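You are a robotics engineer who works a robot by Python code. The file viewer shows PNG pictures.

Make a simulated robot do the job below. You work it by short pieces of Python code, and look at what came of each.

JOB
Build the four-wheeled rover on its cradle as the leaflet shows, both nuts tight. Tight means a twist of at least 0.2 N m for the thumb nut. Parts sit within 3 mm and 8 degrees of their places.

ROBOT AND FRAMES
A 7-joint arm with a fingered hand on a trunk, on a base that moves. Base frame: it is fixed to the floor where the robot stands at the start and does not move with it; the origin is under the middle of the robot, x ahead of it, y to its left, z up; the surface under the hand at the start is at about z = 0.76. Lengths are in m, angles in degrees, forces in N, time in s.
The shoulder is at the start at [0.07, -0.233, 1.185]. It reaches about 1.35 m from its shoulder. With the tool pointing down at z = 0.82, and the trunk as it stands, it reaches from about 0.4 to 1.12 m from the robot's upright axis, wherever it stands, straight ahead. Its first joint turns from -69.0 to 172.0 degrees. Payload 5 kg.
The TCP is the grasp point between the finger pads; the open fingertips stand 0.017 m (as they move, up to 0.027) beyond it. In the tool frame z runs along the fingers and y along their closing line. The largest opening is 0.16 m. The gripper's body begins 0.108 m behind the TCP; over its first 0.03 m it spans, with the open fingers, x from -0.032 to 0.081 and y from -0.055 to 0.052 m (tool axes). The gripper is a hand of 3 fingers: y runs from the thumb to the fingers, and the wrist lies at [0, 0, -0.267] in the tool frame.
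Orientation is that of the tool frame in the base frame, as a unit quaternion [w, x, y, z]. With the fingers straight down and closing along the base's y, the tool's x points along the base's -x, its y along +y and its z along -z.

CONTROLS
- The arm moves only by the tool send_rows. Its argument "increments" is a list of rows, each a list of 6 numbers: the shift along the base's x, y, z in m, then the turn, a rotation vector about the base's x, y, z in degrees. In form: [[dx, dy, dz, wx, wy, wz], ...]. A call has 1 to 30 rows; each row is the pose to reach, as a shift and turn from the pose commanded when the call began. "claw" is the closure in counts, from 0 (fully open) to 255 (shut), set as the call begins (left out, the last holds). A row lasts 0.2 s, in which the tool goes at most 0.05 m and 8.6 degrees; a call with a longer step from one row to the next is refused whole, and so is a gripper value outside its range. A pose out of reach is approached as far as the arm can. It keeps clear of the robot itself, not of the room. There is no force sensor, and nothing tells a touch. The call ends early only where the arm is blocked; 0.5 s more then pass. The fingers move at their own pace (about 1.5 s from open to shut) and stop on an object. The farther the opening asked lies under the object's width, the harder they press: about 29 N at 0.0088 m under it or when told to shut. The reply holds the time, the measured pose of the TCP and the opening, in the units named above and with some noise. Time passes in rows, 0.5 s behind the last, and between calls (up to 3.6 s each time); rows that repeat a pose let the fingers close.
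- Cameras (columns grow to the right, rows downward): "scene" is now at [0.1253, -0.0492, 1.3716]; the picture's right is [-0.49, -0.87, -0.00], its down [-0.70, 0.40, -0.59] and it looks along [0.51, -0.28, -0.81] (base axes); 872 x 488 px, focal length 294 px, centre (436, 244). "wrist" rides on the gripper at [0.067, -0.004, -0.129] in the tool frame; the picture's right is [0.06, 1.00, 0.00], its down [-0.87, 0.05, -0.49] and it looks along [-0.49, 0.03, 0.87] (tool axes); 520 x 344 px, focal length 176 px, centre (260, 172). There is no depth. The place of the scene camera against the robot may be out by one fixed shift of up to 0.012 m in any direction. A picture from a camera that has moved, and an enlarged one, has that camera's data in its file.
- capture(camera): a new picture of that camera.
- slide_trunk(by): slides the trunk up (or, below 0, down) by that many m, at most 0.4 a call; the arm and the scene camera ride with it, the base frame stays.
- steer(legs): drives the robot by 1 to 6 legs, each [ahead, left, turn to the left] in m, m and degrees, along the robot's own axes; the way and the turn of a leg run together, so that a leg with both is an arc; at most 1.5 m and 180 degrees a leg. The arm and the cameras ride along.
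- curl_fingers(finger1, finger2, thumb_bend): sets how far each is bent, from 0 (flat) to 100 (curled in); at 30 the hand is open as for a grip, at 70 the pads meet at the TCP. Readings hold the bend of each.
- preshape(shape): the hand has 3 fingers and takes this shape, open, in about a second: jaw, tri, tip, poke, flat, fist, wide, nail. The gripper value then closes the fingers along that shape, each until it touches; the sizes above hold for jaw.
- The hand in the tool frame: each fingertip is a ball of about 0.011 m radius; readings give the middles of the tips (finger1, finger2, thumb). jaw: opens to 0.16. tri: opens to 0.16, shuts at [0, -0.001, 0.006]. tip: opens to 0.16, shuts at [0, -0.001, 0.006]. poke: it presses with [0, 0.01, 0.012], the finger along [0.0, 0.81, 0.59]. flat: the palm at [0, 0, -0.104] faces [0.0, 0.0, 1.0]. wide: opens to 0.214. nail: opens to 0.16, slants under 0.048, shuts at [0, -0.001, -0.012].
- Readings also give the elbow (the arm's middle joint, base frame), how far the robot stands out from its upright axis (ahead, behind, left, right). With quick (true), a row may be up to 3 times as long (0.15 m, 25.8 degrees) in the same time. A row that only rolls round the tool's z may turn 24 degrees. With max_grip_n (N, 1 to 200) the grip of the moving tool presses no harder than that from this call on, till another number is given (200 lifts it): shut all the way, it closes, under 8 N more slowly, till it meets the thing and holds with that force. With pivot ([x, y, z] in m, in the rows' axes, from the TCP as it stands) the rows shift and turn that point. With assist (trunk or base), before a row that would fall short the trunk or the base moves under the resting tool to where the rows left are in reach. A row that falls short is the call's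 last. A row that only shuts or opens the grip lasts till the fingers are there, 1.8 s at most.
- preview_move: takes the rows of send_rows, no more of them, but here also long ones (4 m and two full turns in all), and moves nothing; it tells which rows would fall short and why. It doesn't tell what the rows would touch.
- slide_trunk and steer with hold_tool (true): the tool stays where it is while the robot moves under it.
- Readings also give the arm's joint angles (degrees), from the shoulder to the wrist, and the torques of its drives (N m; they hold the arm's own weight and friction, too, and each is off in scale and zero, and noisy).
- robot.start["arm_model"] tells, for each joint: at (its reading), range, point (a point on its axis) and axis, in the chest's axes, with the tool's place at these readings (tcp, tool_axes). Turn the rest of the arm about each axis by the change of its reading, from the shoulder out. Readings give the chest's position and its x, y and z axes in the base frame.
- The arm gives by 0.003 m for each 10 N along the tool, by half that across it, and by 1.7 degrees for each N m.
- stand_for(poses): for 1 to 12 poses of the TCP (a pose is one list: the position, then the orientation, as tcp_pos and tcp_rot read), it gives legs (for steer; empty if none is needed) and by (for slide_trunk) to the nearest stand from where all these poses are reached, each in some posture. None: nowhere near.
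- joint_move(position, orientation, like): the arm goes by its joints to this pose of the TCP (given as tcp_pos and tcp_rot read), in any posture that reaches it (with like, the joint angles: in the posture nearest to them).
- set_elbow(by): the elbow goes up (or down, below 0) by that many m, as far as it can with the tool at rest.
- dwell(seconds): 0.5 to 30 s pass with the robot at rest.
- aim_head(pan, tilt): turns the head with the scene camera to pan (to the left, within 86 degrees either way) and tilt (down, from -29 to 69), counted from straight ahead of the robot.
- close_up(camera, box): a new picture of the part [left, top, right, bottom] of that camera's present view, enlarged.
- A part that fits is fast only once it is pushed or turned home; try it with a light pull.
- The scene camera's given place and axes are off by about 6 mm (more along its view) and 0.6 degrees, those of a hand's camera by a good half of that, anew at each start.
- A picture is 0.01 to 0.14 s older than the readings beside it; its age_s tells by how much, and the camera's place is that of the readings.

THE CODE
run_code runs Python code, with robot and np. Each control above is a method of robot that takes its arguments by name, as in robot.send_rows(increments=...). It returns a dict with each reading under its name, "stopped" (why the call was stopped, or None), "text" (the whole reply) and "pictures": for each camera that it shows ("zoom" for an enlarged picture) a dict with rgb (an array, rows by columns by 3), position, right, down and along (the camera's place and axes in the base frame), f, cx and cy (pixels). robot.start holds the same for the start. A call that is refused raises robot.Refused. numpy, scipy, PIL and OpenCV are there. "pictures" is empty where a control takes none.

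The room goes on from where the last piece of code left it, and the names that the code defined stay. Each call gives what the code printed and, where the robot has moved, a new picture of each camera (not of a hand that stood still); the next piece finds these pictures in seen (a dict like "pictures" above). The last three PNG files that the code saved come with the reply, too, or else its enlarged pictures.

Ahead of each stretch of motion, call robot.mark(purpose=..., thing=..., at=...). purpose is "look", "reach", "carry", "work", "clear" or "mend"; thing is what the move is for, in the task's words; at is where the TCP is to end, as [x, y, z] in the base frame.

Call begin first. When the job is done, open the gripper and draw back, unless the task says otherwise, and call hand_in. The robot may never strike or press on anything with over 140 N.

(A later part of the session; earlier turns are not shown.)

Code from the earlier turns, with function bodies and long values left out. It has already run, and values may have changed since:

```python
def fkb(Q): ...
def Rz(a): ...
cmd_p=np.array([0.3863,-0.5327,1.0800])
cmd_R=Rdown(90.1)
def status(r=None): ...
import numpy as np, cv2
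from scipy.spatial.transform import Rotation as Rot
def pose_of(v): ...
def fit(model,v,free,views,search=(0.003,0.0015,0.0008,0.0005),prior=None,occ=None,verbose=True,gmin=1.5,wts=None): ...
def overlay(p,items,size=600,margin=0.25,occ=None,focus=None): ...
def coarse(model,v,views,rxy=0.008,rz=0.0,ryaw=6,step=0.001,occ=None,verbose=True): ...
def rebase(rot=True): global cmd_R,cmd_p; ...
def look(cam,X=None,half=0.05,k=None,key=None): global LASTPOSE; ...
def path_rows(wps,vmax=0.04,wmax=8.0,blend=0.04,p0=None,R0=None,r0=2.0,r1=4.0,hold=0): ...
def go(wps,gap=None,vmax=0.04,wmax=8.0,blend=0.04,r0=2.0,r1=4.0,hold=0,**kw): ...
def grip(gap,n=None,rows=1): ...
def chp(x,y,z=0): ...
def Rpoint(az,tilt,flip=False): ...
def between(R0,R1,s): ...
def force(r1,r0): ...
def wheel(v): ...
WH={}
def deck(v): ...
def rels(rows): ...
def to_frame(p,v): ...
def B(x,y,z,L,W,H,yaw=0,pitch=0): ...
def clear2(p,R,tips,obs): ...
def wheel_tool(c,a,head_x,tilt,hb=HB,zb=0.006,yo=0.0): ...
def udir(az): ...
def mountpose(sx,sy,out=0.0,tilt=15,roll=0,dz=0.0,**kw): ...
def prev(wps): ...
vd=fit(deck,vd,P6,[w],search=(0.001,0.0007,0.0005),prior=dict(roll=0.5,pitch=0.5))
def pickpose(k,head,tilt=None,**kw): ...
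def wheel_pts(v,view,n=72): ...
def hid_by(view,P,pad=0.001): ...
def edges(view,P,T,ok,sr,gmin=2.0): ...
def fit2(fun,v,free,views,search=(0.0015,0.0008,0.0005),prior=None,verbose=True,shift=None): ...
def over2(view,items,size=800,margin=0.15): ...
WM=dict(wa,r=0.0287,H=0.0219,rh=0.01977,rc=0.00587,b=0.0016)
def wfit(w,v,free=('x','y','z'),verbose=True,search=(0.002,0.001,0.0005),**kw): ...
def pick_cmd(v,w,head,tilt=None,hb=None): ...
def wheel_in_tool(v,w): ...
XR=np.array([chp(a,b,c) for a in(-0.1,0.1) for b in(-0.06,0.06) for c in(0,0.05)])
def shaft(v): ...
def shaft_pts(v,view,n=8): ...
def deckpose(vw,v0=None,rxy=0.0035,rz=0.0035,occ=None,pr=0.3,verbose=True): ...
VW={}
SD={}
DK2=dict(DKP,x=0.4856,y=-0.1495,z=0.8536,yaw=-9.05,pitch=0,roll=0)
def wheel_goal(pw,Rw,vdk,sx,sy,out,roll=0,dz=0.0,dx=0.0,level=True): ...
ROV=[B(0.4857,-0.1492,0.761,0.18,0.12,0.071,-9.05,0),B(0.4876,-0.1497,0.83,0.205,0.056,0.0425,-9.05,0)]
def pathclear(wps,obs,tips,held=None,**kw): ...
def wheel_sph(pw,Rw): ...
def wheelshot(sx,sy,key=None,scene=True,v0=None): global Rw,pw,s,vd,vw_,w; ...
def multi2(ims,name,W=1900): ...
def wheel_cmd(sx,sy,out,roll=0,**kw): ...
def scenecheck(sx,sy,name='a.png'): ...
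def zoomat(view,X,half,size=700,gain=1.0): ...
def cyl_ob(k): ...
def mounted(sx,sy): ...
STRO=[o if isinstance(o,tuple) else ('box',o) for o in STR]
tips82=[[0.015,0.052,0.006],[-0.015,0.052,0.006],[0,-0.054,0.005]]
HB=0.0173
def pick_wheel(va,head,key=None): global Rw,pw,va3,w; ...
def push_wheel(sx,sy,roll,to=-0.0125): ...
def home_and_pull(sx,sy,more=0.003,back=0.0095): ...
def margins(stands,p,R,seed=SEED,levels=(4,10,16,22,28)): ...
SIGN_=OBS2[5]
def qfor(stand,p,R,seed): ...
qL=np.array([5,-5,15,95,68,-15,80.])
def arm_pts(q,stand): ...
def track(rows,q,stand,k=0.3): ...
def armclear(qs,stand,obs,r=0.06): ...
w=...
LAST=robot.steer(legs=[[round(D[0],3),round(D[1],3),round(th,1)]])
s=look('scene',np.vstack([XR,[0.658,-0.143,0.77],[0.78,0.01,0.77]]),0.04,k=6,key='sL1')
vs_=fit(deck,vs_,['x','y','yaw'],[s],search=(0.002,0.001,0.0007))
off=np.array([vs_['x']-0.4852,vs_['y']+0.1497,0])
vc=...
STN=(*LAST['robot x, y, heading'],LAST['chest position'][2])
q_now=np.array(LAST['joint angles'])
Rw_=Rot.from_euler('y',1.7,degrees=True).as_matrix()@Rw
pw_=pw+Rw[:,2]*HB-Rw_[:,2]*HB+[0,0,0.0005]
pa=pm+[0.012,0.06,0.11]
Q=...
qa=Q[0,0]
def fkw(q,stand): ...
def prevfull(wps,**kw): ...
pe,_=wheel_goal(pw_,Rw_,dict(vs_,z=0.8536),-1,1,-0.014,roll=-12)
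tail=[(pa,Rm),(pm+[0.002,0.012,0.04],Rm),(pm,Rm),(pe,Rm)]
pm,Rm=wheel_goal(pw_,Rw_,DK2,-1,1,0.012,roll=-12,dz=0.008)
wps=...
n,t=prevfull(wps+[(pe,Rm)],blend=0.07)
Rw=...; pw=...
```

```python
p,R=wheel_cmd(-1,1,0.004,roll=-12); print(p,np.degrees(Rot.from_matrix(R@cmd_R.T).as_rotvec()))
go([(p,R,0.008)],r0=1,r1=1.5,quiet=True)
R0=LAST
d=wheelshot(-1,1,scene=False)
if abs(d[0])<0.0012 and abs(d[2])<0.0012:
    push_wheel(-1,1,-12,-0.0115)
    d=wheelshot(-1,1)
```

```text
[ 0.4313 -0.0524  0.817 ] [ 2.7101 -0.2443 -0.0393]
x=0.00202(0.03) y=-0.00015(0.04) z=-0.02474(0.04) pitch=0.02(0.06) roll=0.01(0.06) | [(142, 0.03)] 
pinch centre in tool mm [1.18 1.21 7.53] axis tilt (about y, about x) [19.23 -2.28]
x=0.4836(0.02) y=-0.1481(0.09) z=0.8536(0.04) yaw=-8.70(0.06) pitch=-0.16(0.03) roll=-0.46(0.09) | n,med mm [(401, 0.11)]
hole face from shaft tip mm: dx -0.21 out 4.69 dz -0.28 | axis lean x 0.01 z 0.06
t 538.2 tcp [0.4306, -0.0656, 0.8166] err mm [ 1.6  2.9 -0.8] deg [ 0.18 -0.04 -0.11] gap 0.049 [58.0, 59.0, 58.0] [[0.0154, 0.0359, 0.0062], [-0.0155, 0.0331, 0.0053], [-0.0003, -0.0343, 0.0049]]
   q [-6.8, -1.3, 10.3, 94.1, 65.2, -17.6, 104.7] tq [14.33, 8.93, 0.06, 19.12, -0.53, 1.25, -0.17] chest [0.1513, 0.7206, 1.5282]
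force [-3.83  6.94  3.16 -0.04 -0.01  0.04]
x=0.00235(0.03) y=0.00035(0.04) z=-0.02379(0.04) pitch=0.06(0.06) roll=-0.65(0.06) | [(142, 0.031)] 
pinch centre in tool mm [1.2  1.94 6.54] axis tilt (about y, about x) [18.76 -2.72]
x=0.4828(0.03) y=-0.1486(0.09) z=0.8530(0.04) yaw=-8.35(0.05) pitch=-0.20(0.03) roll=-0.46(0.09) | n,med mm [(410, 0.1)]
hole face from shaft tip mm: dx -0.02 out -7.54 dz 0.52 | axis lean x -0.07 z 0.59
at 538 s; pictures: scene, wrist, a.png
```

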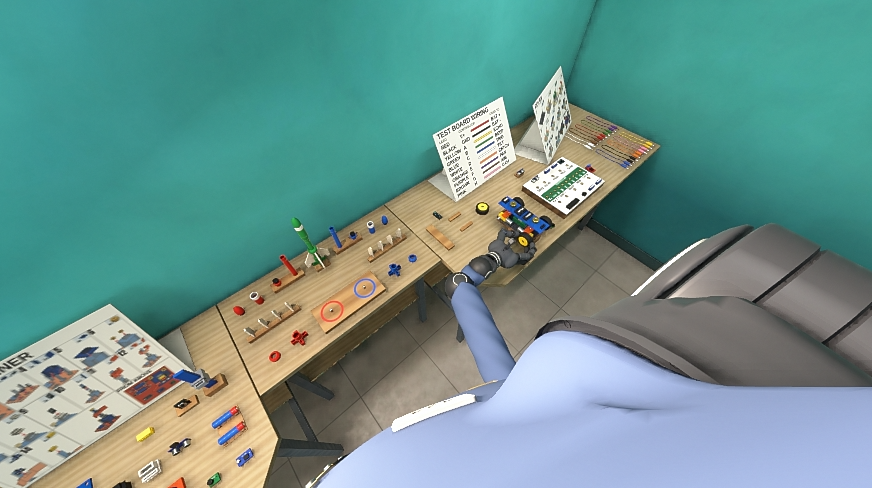

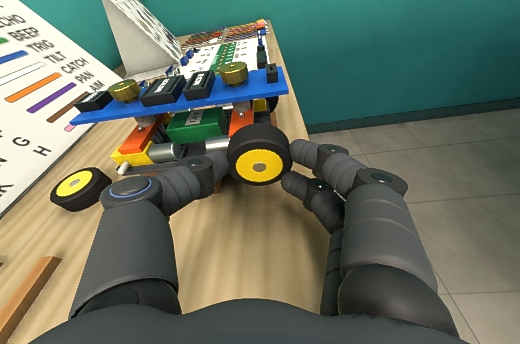

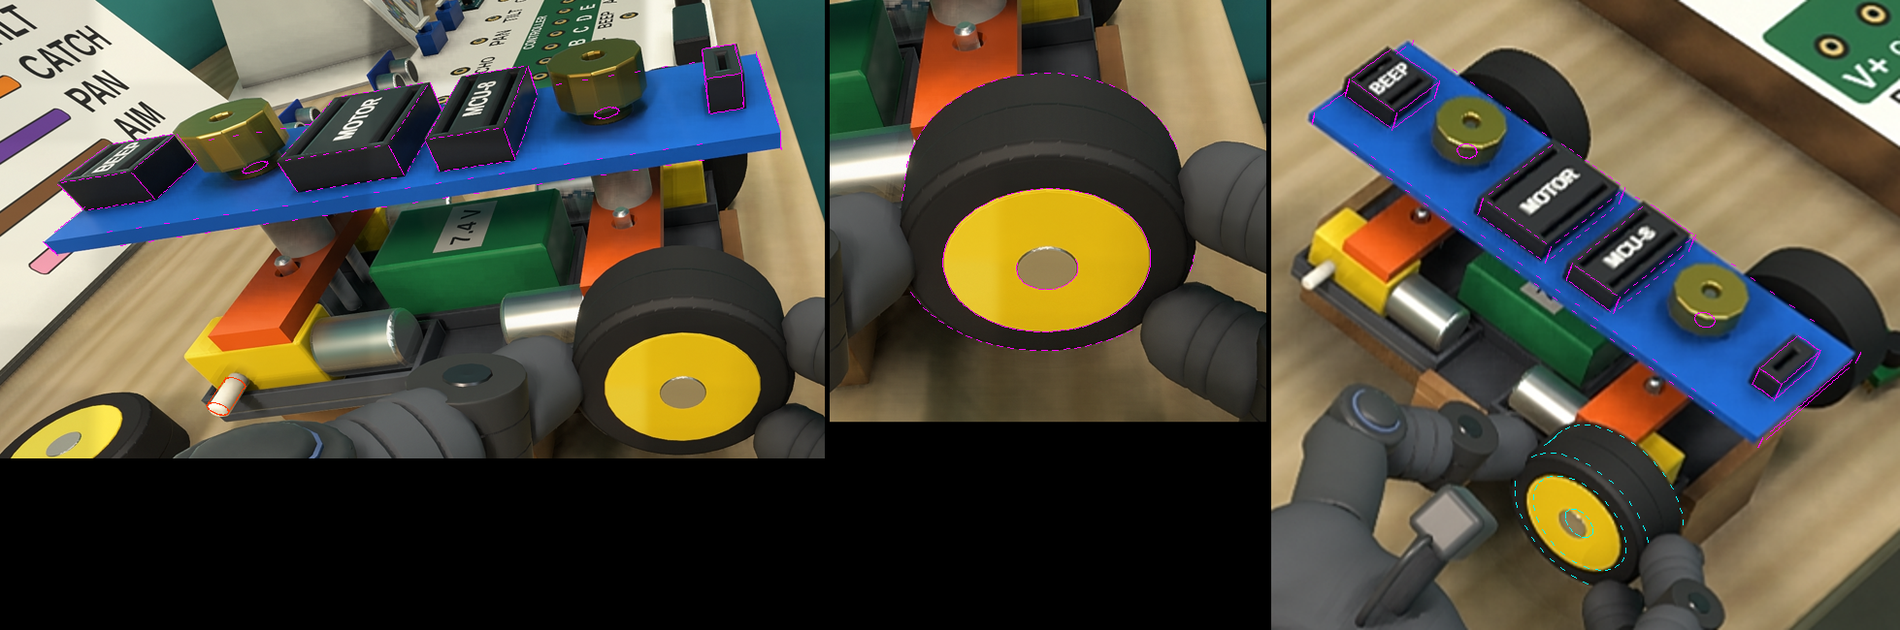

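```python
d1,d2=home_and_pull(-1,1,more=0.0022,back=0.0095)
```

```text
press [-4.72  9.68  1.54]
x=0.00231(0.04) y=0.00058(0.04) z=-0.02361(0.04) pitch=0.18(0.06) roll=-0.07(0.06) | [(141, 0.032)] 
pinch centre in tool mm [1.13 1.93 6.38] axis tilt (about y, about x) [18.81 -2.91]
x=0.4832(0.03) y=-0.1494(0.09) z=0.8533(0.04) yaw=-8.15(0.05) pitch=-0.21(0.03) roll=-0.43(0.09) | n,med mm [(399, 0.11)]
hole face from shaft tip mm: dx -0.02 out -7.66 dz 0.53 | axis lean x -0.15 z 0.62
pull [ 1.12 -4.94  2.57]
x=0.00226(0.03) y=0.00043(0.04) z=-0.02473(0.04) pitch=-0.48(0.06) roll=0.30(0.06) | [(143, 0.03)] 
pinch centre in tool mm [1.45 1.5  7.44] axis tilt (about y, about x) [18.75 -2.35]
x=0.4843(0.03) y=-0.1477(0.09) z=0.8534(0.04) yaw=-8.75(0.05) pitch=-0.23(0.03) roll=-0.44(0.09) | n,med mm [(401, 0.1)]
hole face from shaft tip mm: dx 0.07 out -7.66 dz 0.52 | axis lean x -0.05 z 0.59
at 540 s; pictures: scene, wrist, a.png
```

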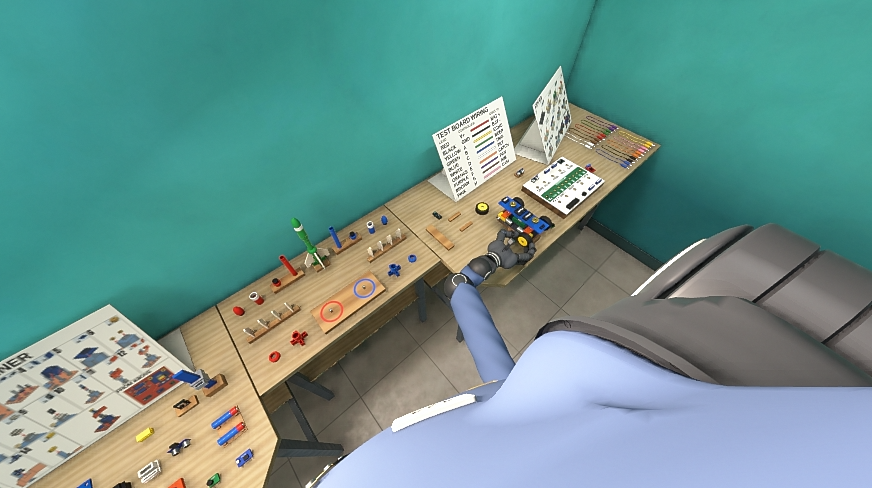

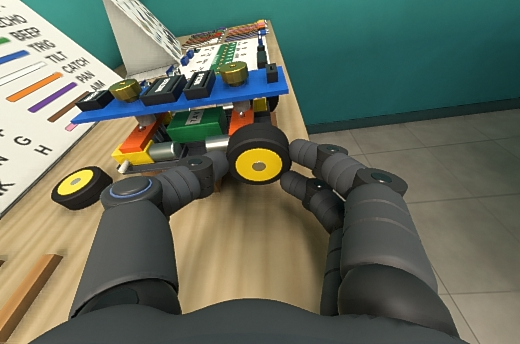

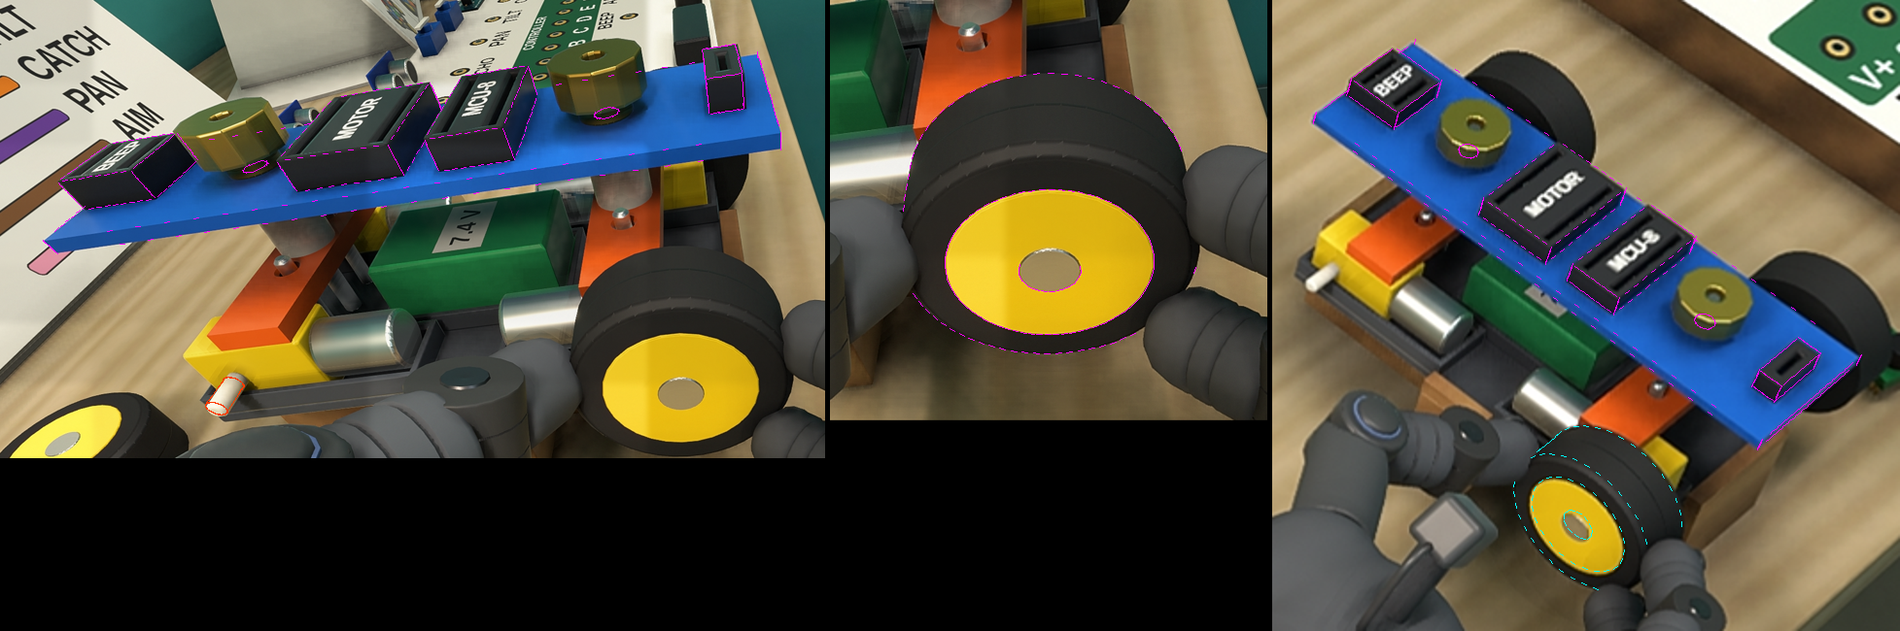

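```python
VW['sideL']=to_frame(w,vd); VW['sideL'].pop('sph',None); VW['sideL'].pop('_g',None)
t_=fit2(shaft_pts,dict(SD[1,1],z=-0.038,L=0.009),['x','y'],[VW['sideL']],search=(0.0008,0.0005,0.0003))
off=np.array([-0.0012,0.002,0]); WH['c'].update(x=vc['x'],y=vc['y'])
def shifted(obs,off): return [(k,dict(v,x=v['x']+off[0],y=v['y']+off[1])) for k,v in obs]
obsC=shifted(ROV+[mounted(1,-1),mounted(-1,1),SIGN_]+STRO,off)
TILT=13; HB=0.0171
pb=cmd_p-cmd_R[:,2]*0.035+[0,0,0.008]
for hd in (-40,-55,-70,-85,-100,-115):
    pp,Rp=pickpose('c',hd); pm,Rm=wheel_goal(pw,Rw,DK2,1,1,0.010,roll=-10,dz=0.008)
    w1=[(pb,cmd_R,0.025),(np.array([0.47,-0.01,0.90]),between(cmd_R,Rp,0.15)),(np.array([0.62,-0.06,0.92]),between(cmd_R,Rp,0.8)),(pp+[0,0.005,0.09],Rp),(pp,Rp)]
    w2=[(pp+[0,0.003,0.07],Rp),(np.array([0.645,-0.06,0.90]),between(Rp,Rm,0.35)),(pm+[0.01,0.02,0.05],between(Rp,Rm,0.95)),(pm,Rm)]
    print(hd,pathclear(w1,obsC,tips82).min(0),pathclear(w2,obsC,LAST['fingertips'],wheel_sph(pw,Rw),p0=pp,R0=Rp).min(0),prevfull(w1+w2))
multi2([over2(VW['sideL'],[(shaft_pts,t_)],400,0.5)],'a.png')
```

```text
x=0.06786(0.05) y=0.05961(0.05) | [(23, 0.055)] 
-40 [  2  30 107  12  38  46  86] [ 7 32 86 54 49 54 62] (26, 'every row is in reach')
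-55 [ 2 34 95 12 44 33 78] [ 7 37 86 54 52 47 62] (24, 'every row is in reach')
-70 [ 2 34 81 12 46 25 63] [ 7 33 81 54 48 42 63] (23, 'every row is in reach')
-85 [ 2 28 68 12 37 21 49] [ 7 27 70 54 39 40 58] (22, "would fall short: row 7, 8, 9, 10, 11, 12, 13, 14, 15, 16, 17 (row 7: the arm would meet the robot's body; short by 0.014 m and 8.0 degrees; another posture of the arm reaches the last pose; with assist the robot looks for a place from which the rows are in reach)")
-100 [ 2 18 53 12 34 23 38] [ 7 22 60 54 36 42 51] (20, "would fall short: row 6, 7, 8, 9, 10, 11, 12, 13, 14, 16 (row 6: the arm would meet the robot's body; short by 0.023 m and 11.0 degrees; another posture of the arm reaches the last pose; with assist the robot looks for a place from which the rows are in reach)")
-115 [ 1 13 40 12 37 33 30] [ 7 17 51 54 39 47 48] (19, "would fall short: row 5, 6, 7, 8, 9, 10, 11, 12, 13, 14 (row 5: the arm would meet the robot's body; short by 0.007 m and 3.0 degrees; another posture of the arm reaches the last pose; with assist the robot looks for a place from which the rows are in reach)")
at 540 s; pictures: scene, wrist, a.png
```

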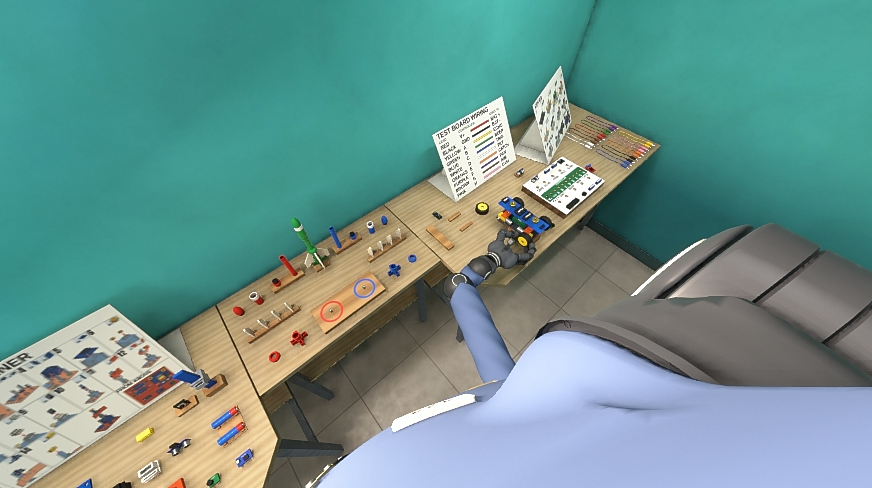

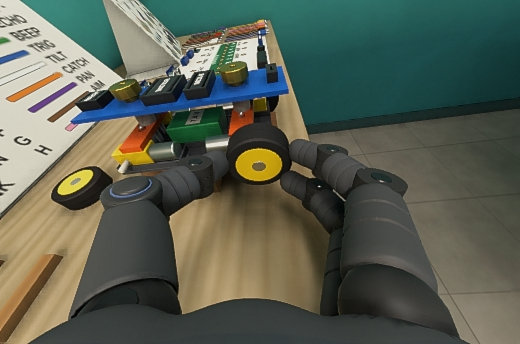

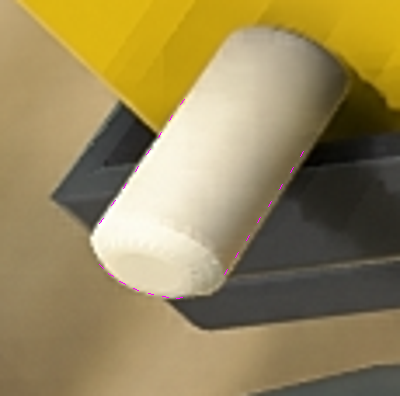

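```python
pp,Rp=pickpose('c',-52); ph=pp+[0,0,0.032]
w1=[(pb,cmd_R,0.025),(np.array([0.47,-0.01,0.90]),between(cmd_R,Rp,0.15)),(np.array([0.62,-0.06,0.92]),between(cmd_R,Rp,0.8)),(pp+[0,0.005,0.09],Rp),(ph,Rp)]
robot.mark(purpose='clear',thing='wheel',at=pb.tolist())
grip(0.076,rows=1)
robot.mark(purpose='reach',thing='wheel',at=pp.tolist())
r=go(w1,gap=0.080,blend=0.04); print(r['elbow'])
w=look('wrist',np.array([[WH['c']['x'],WH['c']['y'],0.772]]),0.07,k=6,key='wc_1')
va=wfit(w,dict(WM,x=WH['c']['x'],y=WH['c']['y'],z=0.761,yaw=0,pitch=0,roll=0),['x','y'],search=(0.004,0.002)); va=wfit(w,va)
s=look('scene',XR,0.03,k=6)
multi2([over2(w,[(wheel_pts,va)],600,0.5),zoomat(s,chp(0,0.0,0.02),0.13,600)],'a.png')
```

```text
t 541.5 tcp [0.4312, -0.0604, 0.8159] err mm [ 1.1  0.8 -1.4] deg [ 0.    0.02 -0.06] gap 0.0754 [51.0, 51.0, 51.0] [[0.0151, 0.049, 0.0057], [-0.0154, 0.0495, 0.0068], [0.0001, -0.0497, 0.0056]]
   q [-7.0, -1.7, 10.1, 94.3, 65.2, -17.2, 104.7] tq [12.11, 5.85, -2.29, 19.86, 0.28, 1.27, -0.16] chest [0.1522, 0.7193, 1.5273]
t 547.0 tcp [0.6604, -0.1393, 0.8157] err mm [ 1.2  0.3 -0.4] deg [0.06 0.14 0.06] gap 0.0787 [50.0, 50.0, 50.0] [[0.0151, 0.0495, 0.006], [-0.0151, 0.0493, 0.0069], [0.0, -0.0507, 0.0052]]
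   q [23.2, 19.6, 7.2, 69.7, 13.1, -100.0, 3.2] tq [38.17, 19.95, 2.45, 20.34, 0.61, -0.25, -0.1] chest [0.155, 0.7169, 1.5281]
[0.2952, 0.2156, 1.0588]
x=0.66064(0.02) y=-0.14144(0.02) | [(170, 0.126)] 
x=0.66024(0.03) y=-0.14167(0.02) z=0.76026(0.05) | [(170, 0.034)]
at 547 s; pictures: scene, wrist, a.png
```

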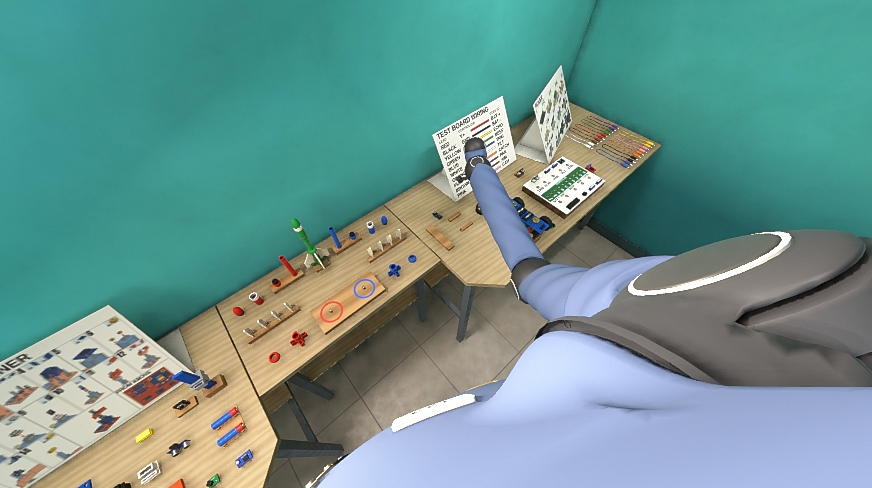

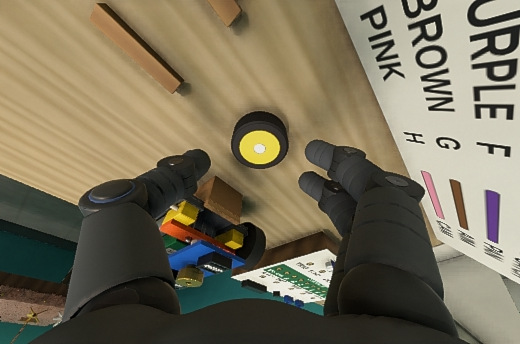

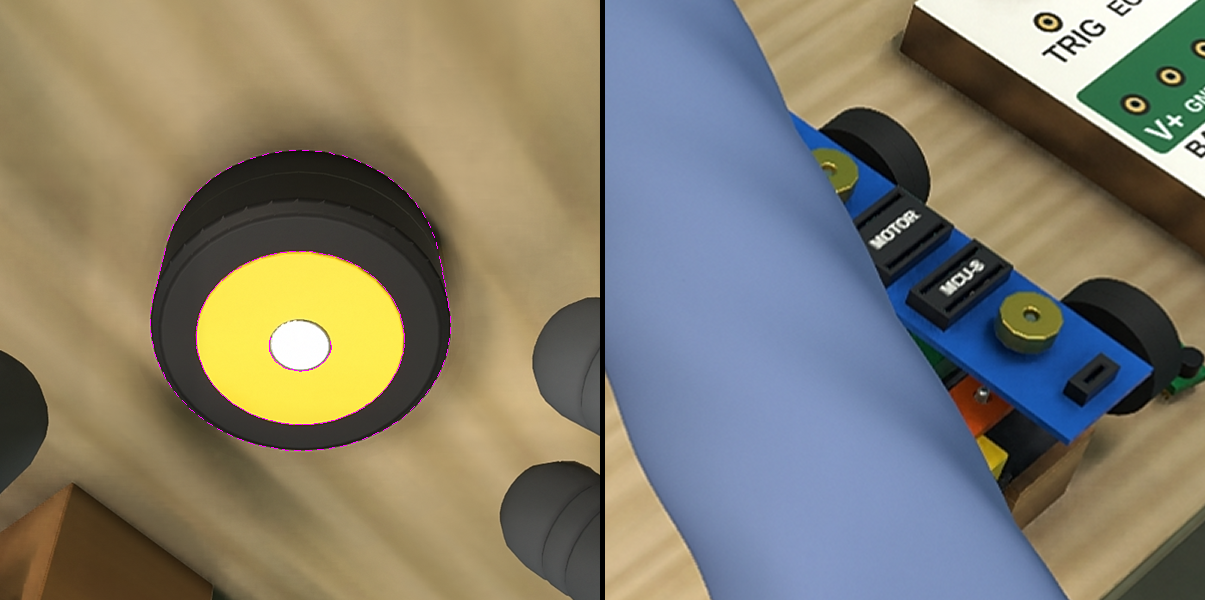

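```python
pick_wheel(va,-52)
c_=pw+Rw[:,2]*HB
if abs(c_[0])<0.002 and abs(c_[2]-0.0058)<0.0015 and 0.046<LAST['finger_gap']<0.053:
    DK2.update(x=0.4840,y=-0.1478,yaw=-8.7); SD[1,1].update(z=-0.0375)
    Rw_=Rot.from_euler('y',1.7,degrees=True).as_matrix()@Rw; pw_=pw+Rw[:,2]*HB-Rw_[:,2]*HB+[0,0,0.0005]
    pm,Rm=wheel_goal(pw_,Rw_,DK2,1,1,0.010,roll=-10,dz=0.007); pe,_=wheel_goal(pw_,Rw_,DK2,1,1,-0.014,roll=-10)
    w2=[(cmd_p+[0,0.003,0.07],cmd_R),(np.array([0.645,-0.06,0.90]),between(cmd_R,Rm,0.35)),(pm+[0.01,0.02,0.05],between(cmd_R,Rm,0.95)),(pm,Rm,0.025)]
    C=pathclear(w2,obsC,LAST['fingertips'],wheel_sph(pw,Rw)).min(0); n,t=prevfull(w2+[(pe,Rm)]); print(C,t)
    if C.min()>3 and 'every' in t:
        robot.mark(purpose='carry',thing='wheel',at=pm.tolist())
        r=go(w2); pw,Rw=pw_,Rw_
        d=wheelshot(1,1,key='wc_4')
```

```text
t 549.3 tcp [0.6603, -0.1422, 0.7829] err mm [ 1.2 -0.4 -2. ] deg [ 0.05  0.13 -0.09] gap 0.0496 [58.0, 58.0, 58.0] [[0.0143, 0.0351, 0.0053], [-0.0151, 0.0363, 0.0058], [-0.0005, -0.0355, 0.0041]]
   q [23.5, 18.9, 7.6, 66.1, 13.0, -96.3, 3.2] tq [38.39, 20.14, 1.82, 20.41, 0.54, -0.36, -0.19] chest [0.1551, 0.7168, 1.5281]
x=0.66000(0.03) y=-0.14281(0.02) z=0.76294(0.04) | [(142, 0.048)] 
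x=0.65984(0.04) y=-0.14280(0.03) z=0.76284(0.05) pitch=0.51(0.07) roll=0.36(0.06) | [(140, 0.035)] 
pinch centre in tool mm [-0.42  1.46  4.88] axis tilt (about y, about x) [12.9 -0.5]
[ 7 35 82 51 51 50 67] every row is in reach
t 554.8 tcp [0.5672, -0.0662, 0.8239] err mm [ 1.   1.4 -1.2] deg [0.34 0.23 0.1 ] gap 0.0493 [58.0, 58.0, 58.0] [[0.0143, 0.0351, 0.0053], [-0.0148, 0.0352, 0.0062], [-0.0005, -0.0355, 0.0041]]
   q [6.1, -6.8, 12.6, 81.3, 64.1, -5.6, 100.3] tq [24.3, 1.82, -5.41, 19.74, 0.07, 1.32, -0.25] chest [0.1544, 0.7195, 1.5276]
x=-0.00106(0.04) y=-0.00232(0.03) z=-0.02228(0.04) pitch=1.95(0.06) roll=-0.83(0.06) | [(139, 0.027)] 
pinch centre in tool mm [-0.28  1.3   5.45] axis tilt (about y, about x) [12.55 -1.04]
x=0.4850(0.03) y=-0.1489(0.08) z=0.8516(0.03) yaw=-8.81(0.06) pitch=-0.07(0.03) roll=-0.33(0.09) | n,med mm [(394, 0.09)]
hole face from shaft tip mm: dx -0.39 out 11.67 dz 6.06 | axis lean x -1.16 z 2.62
at 555 s; pictures: scene, wrist, a.png
```

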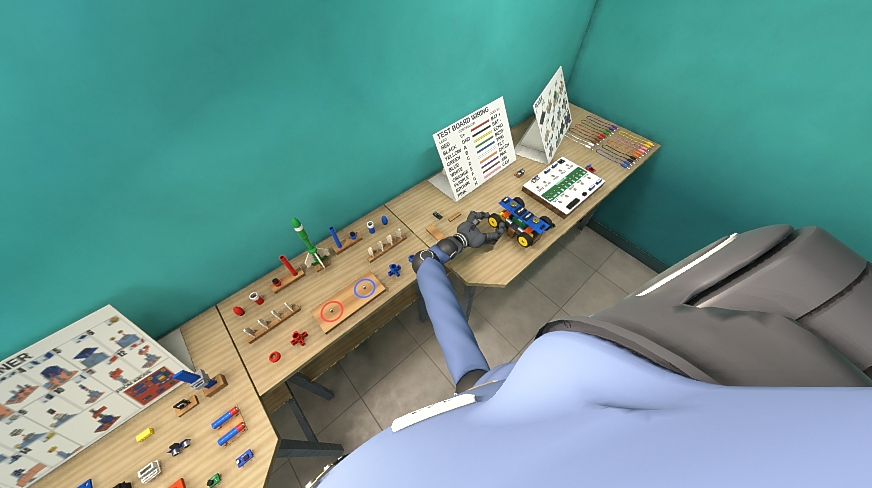

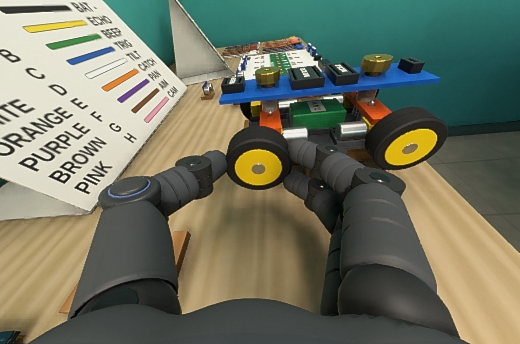

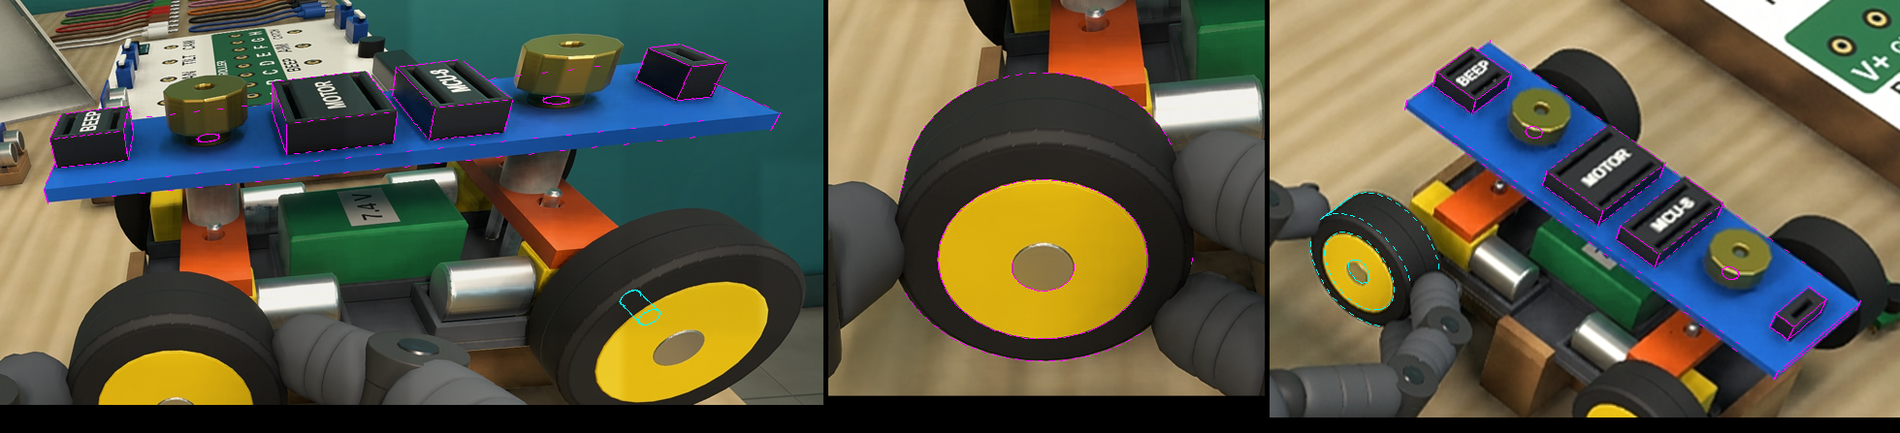

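```python
p,R=wheel_cmd(1,1,0.004,roll=-10); print(p,np.degrees(Rot.from_matrix(R@cmd_R.T).as_rotvec()),clear2(p,R,LAST['fingertips'],[B(0.6,0,0.70,0.6,0.4,0.061,0,0)]+obsC[3:]))
go([(p,R,0.008)],r0=1,r1=1.5,quiet=True)
R0=LAST
d=wheelshot(1,1,scene=False)
if abs(d[0])<0.0012 and abs(d[2])<0.0012:
    push_wheel(1,1,-10,-0.0125)
    d=wheelshot(1,1)
```

```text
[ 0.5658 -0.0753  0.8181] [-2.6165  0.2278 -1.1641] [22, 48, 157, 51, 90]
x=-0.00031(0.04) y=-0.00200(0.03) z=-0.02235(0.05) pitch=0.02(0.06) roll=0.01(0.06) | [(140, 0.028)] 
pinch centre in tool mm [-0.29  1.29  5.46] axis tilt (about y, about x) [12.54 -1.06]
x=0.4840(0.03) y=-0.1482(0.08) z=0.8527(0.03) yaw=-8.92(0.06) pitch=-0.10(0.02) roll=-0.43(0.09) | n,med mm [(401, 0.09)]
hole face from shaft tip mm: dx 1.60 out 4.08 dz 0.41 | axis lean x -0.07 z 0.00
at 556 s; pictures: scene, wrist, a.png
```

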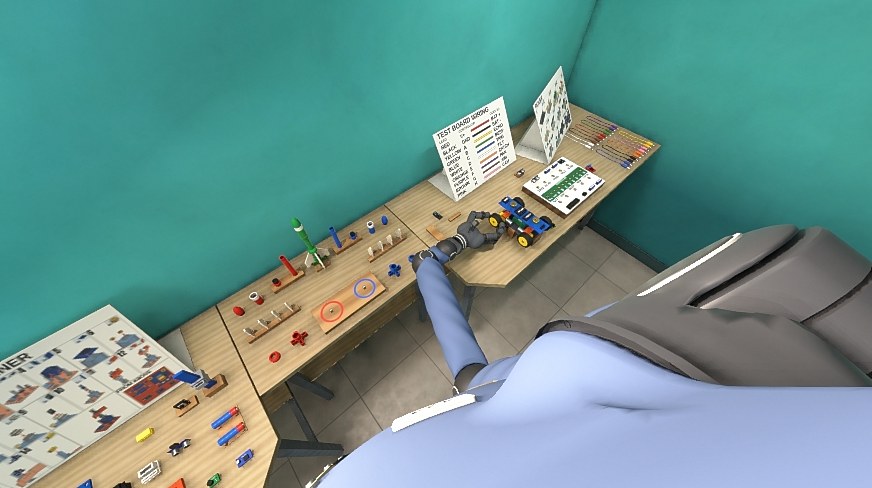

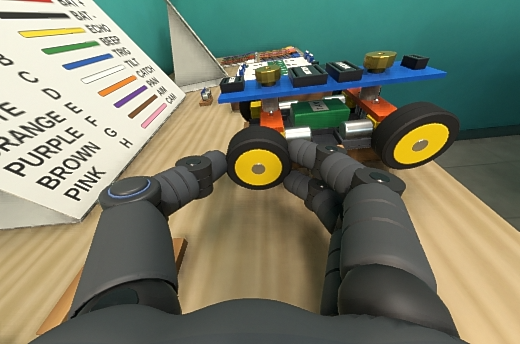

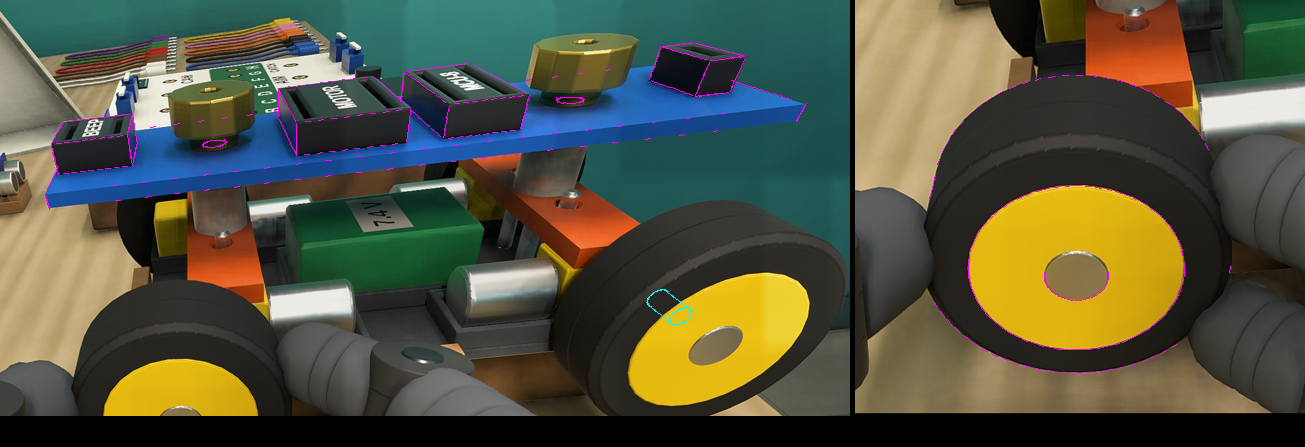

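```python
p,R=wheel_cmd(1,1,0.0028,roll=-10)
go([(p,cmd_R,0.004)],r0=1,r1=1,quiet=True)
R0=LAST
d=wheelshot(1,1,scene=False)
if abs(d[0])<0.0012 and abs(d[2])<0.0012:
    push_wheel(1,1,-10,-0.0125)
    d=wheelshot(1,1)
```

```text
x=-0.00030(0.04) y=-0.00200(0.03) z=-0.02234(0.05) pitch=-0.00(0.06) roll=0.01(0.06) | [(141, 0.03)] 
pinch centre in tool mm [-0.29  1.3   5.46] axis tilt (about y, about x) [12.55 -1.06]
x=0.4844(0.03) y=-0.1476(0.08) z=0.8535(0.03) yaw=-8.82(0.06) pitch=-0.11(0.02) roll=-0.51(0.09) | n,med mm [(402, 0.1)]
hole face from shaft tip mm: dx -0.07 out 2.79 dz 0.33 | axis lean x -0.04 z 0.06
t 558.1 tcp [0.5647, -0.0871, 0.8167] err mm [ 2.9  4.3 -0.7] deg [0.24 0.14 0.14] gap 0.0494 [58.0, 58.0, 57.0] [[0.0152, 0.0339, 0.0064], [-0.0148, 0.0352, 0.0062], [-0.0005, -0.0355, 0.0041]]
   q [7.7, -5.3, 13.1, 76.9, 64.5, -2.9, 103.6] tq [26.2, 10.0, -0.68, 20.79, 1.58, 2.18, -0.21] chest [0.1553, 0.7202, 1.5286]
force [ 0.58 10.18 -0.26  0.12 -0.11  0.17]
x=-0.00066(0.04) y=-0.00187(0.03) z=-0.02193(0.04) pitch=-0.09(0.06) roll=-0.57(0.06) | [(140, 0.03)] 
pinch centre in tool mm [-0.49  0.83  5.08] axis tilt (about y, about x) [12.27 -0.55]
x=0.4841(0.03) y=-0.1486(0.07) z=0.8525(0.03) yaw=-9.64(0.06) pitch=-0.17(0.02) roll=-0.32(0.09) | n,med mm [(398, 0.09)]
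hole face from shaft tip mm: dx 0.28 out -7.84 dz -0.21 | axis lean x -0.45 z 0.28
at 558 s; pictures: scene, wrist, a.png
```

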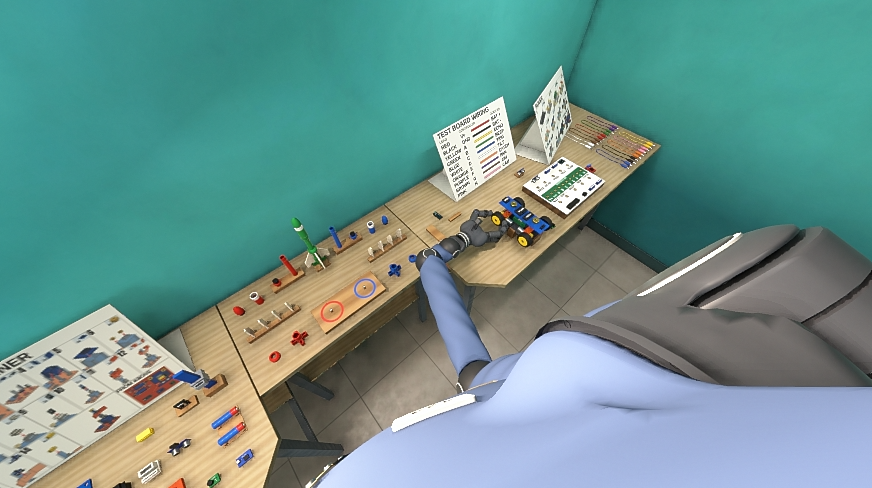

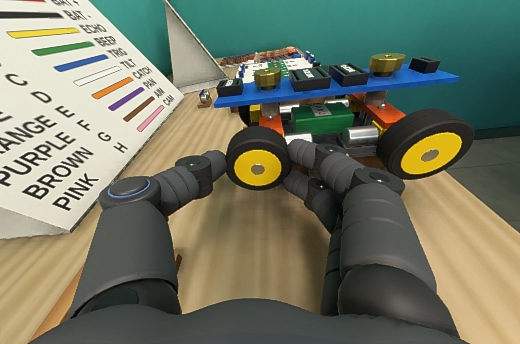

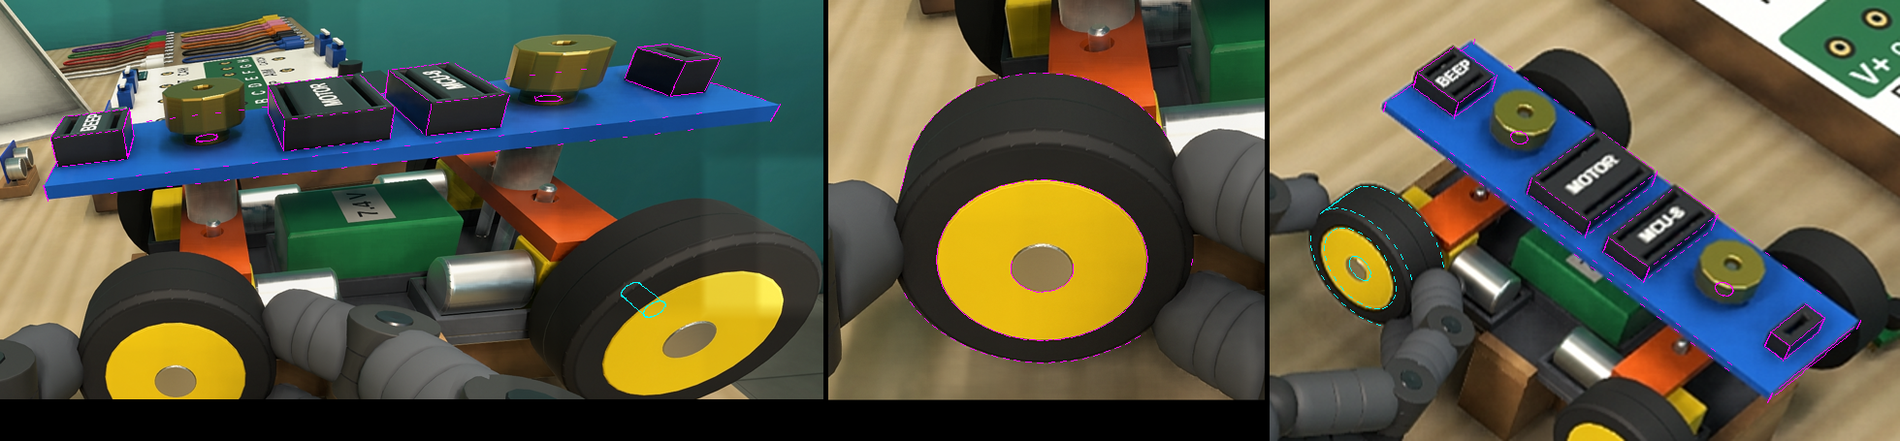

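```python
a=-pose_of(vd)[1][:,1]
go([(cmd_p-a*0.009,cmd_R,0.004)],r0=1,r1=1,quiet=True); print('pull',force(LAST,R0)[:3]); d2=wheelshot(1,1,key='w_4wheels')
```

```text
pull [0.05 2.15 1.49]
x=-0.00064(0.04) y=-0.00128(0.03) z=-0.02213(0.04) pitch=-0.22(0.06) roll=0.12(0.06) | [(141, 0.029)] 
pinch centre in tool mm [-0.26  0.55  5.21] axis tilt (about y, about x) [12.52 -0.51]
x=0.4845(0.04) y=-0.1465(0.08) z=0.8520(0.03) yaw=-8.20(0.06) pitch=-0.17(0.02) roll=-0.30(0.09) | n,med mm [(400, 0.11)]
hole face from shaft tip mm: dx -0.03 out -4.15 dz -0.36 | axis lean x 1.00 z -0.06
at 559 s; pictures: scene, wrist, a.png
```

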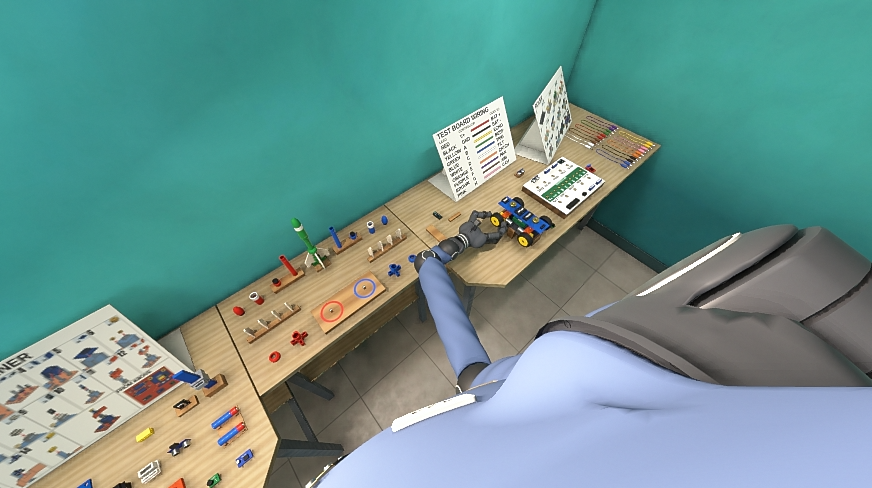

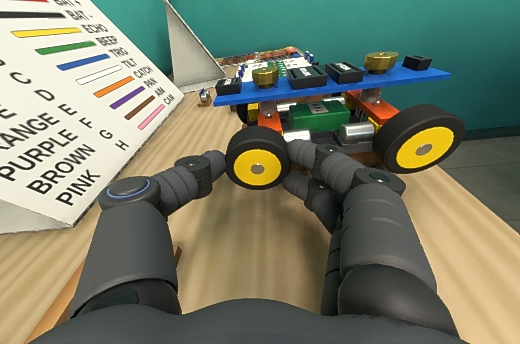

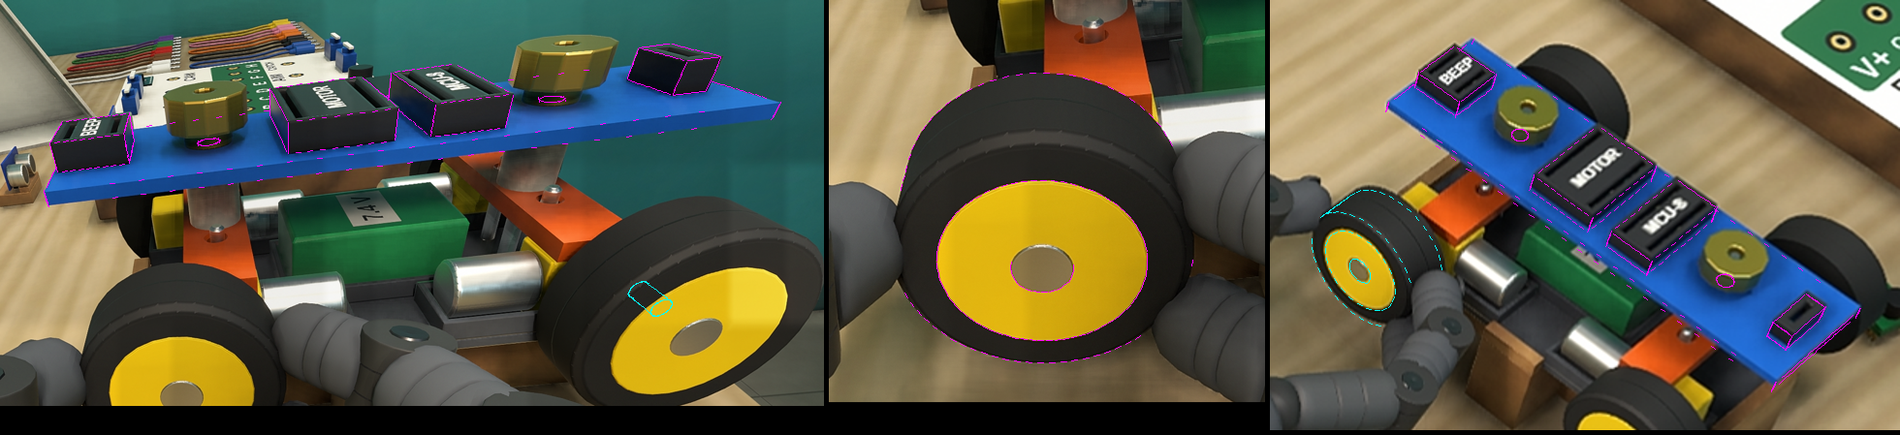

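```python
status()
a=-Rz(-9.2)[:,1]; pt=cmd_p+a*0.012+[0,0,0.0002]
robot.mark(purpose='work',thing='wheel',at=pt.tolist())
Rn=Rz(-0.4)@cmd_R
go([(pt,Rn,0.003)],r0=1,r1=1.5); print('press',force(LAST,R0)[:3]); d1=wheelshot(1,1)
```

```text
t 559.4 tcp [0.5641, -0.0824, 0.8172] err mm [ 0.8  0.2 -0.2] deg [0.32 0.   0.37] gap 0.0503 [58.0, 58.0, 57.0] [[0.0152, 0.0339, 0.0064], [-0.0148, 0.0352, 0.0062], [-0.0005, -0.0355, 0.0041]]
   q [7.3, -5.7, 12.9, 77.3, 64.6, -2.5, 103.5] tq [24.96, 2.23, -4.36, 19.58, 0.52, 1.33, -0.12] chest [0.1546, 0.7186, 1.5277]
t 560.9 tcp [0.5643, -0.0886, 0.8181] err mm [2.9 5.8 0.5] deg [0.34 0.02 0.54] gap 0.0507 [59.0, 58.0, 57.0] [[0.0152, 0.0339, 0.0064], [-0.0149, 0.0345, 0.0053], [-0.0001, -0.0364, 0.0043]]
   q [7.9, -5.4, 13.5, 76.6, 64.5, -2.7, 103.6] tq [25.35, 12.28, 1.0, 20.65, 1.54, 1.81, -0.16] chest [0.1551, 0.7213, 1.5286]
press [-0.14 14.    1.35]
x=-0.00093(0.04) y=-0.00116(0.03) z=-0.02131(0.04) pitch=0.08(0.06) roll=-0.15(0.06) | [(141, 0.031)] 
pinch centre in tool mm [-0.45  0.29  4.42] axis tilt (about y, about x) [12.36 -0.43]
x=0.4852(0.03) y=-0.1479(0.07) z=0.8535(0.03) yaw=-9.57(0.06) pitch=-0.02(0.02) roll=-0.47(0.09) | n,med mm [(406, 0.1)]
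hole face from shaft tip mm: dx 0.22 out -7.92 dz -0.20 | axis lean x 0.02 z 0.41
at 561 s; pictures: scene, wrist, a.png
```

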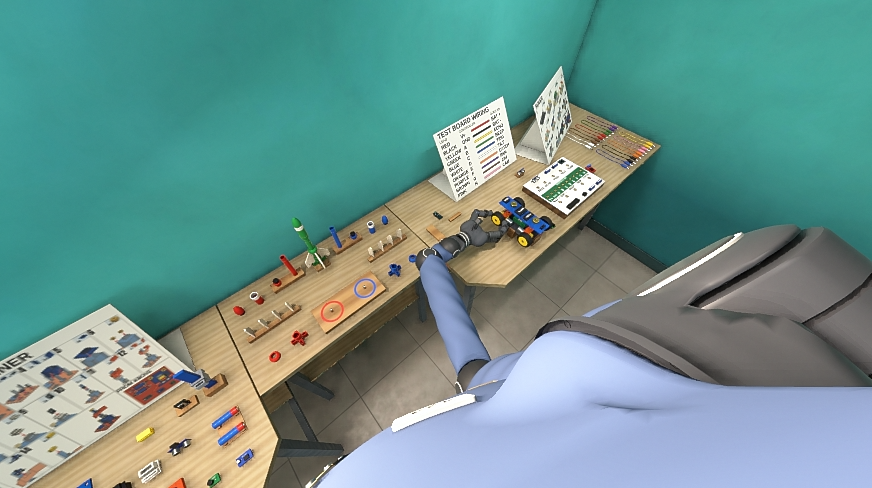

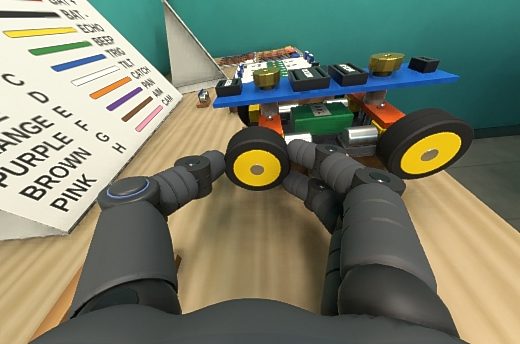

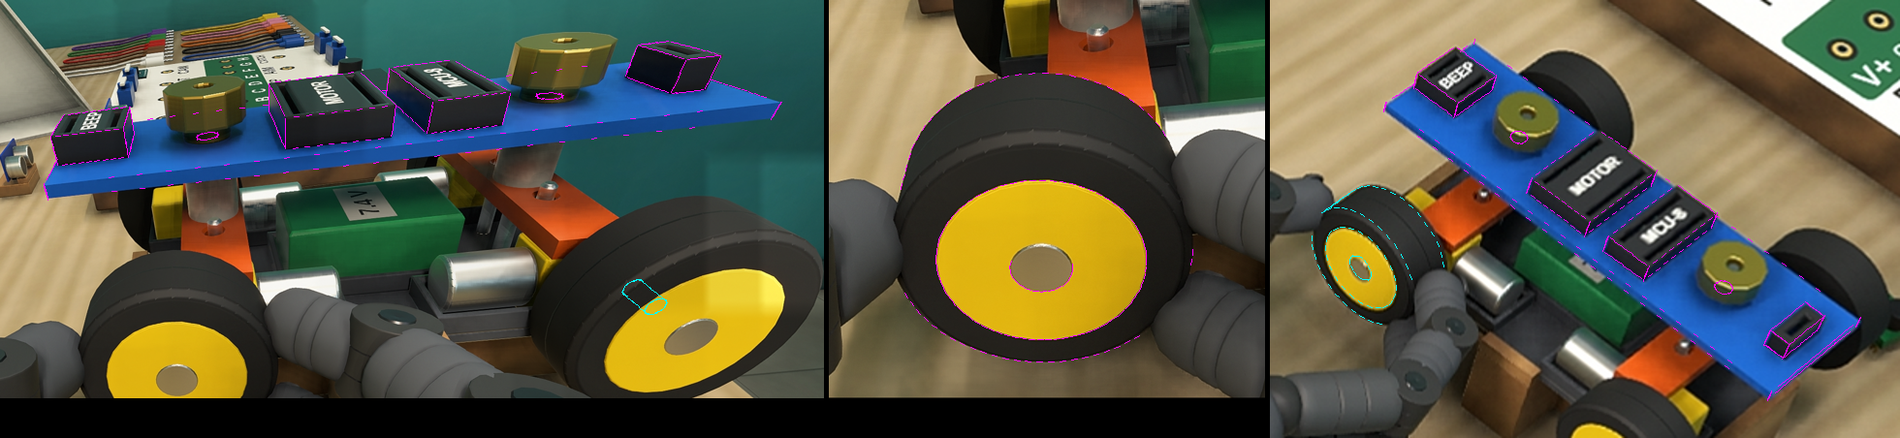

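```python
go([(cmd_p-a*0.0105,cmd_R,0.004)],r0=1,r1=1); print('pull',force(LAST,R0)[:3]); d2=wheelshot(1,1,key='w_4wheels')
```

```text
t 561.9 tcp [0.5638, -0.0861, 0.8171] err mm [ 0.7 -2.1 -0.5] deg [0.37 0.04 0.31] gap 0.0499 [58.0, 58.0, 57.0] [[0.0152, 0.0339, 0.0064], [-0.0156, 0.0353, 0.0055], [0.0, -0.0357, 0.0044]]
   q [7.7, -5.7, 13.4, 76.9, 64.6, -2.4, 103.4] tq [24.15, -0.32, -5.51, 19.67, 1.2, 1.32, -0.18] chest [0.1549, 0.7186, 1.5284]
pull [ 2.77 -2.16  0.03]
x=-0.00106(0.04) y=-0.00107(0.03) z=-0.02219(0.04) pitch=0.58(0.06) roll=0.51(0.06) | [(141, 0.031)] 
pinch centre in tool mm [-0.33  0.38  5.28] axis tilt (about y, about x) [12.21 -1.2 ]
x=0.4838(0.03) y=-0.1474(0.07) z=0.8520(0.03) yaw=-8.76(0.06) pitch=-0.11(0.02) roll=-0.42(0.09) | n,med mm [(401, 0.09)]
hole face from shaft tip mm: dx 0.24 out -7.97 dz -0.23 | axis lean x 0.11 z 0.37
at 562 s; pictures: scene, wrist, a.png
```

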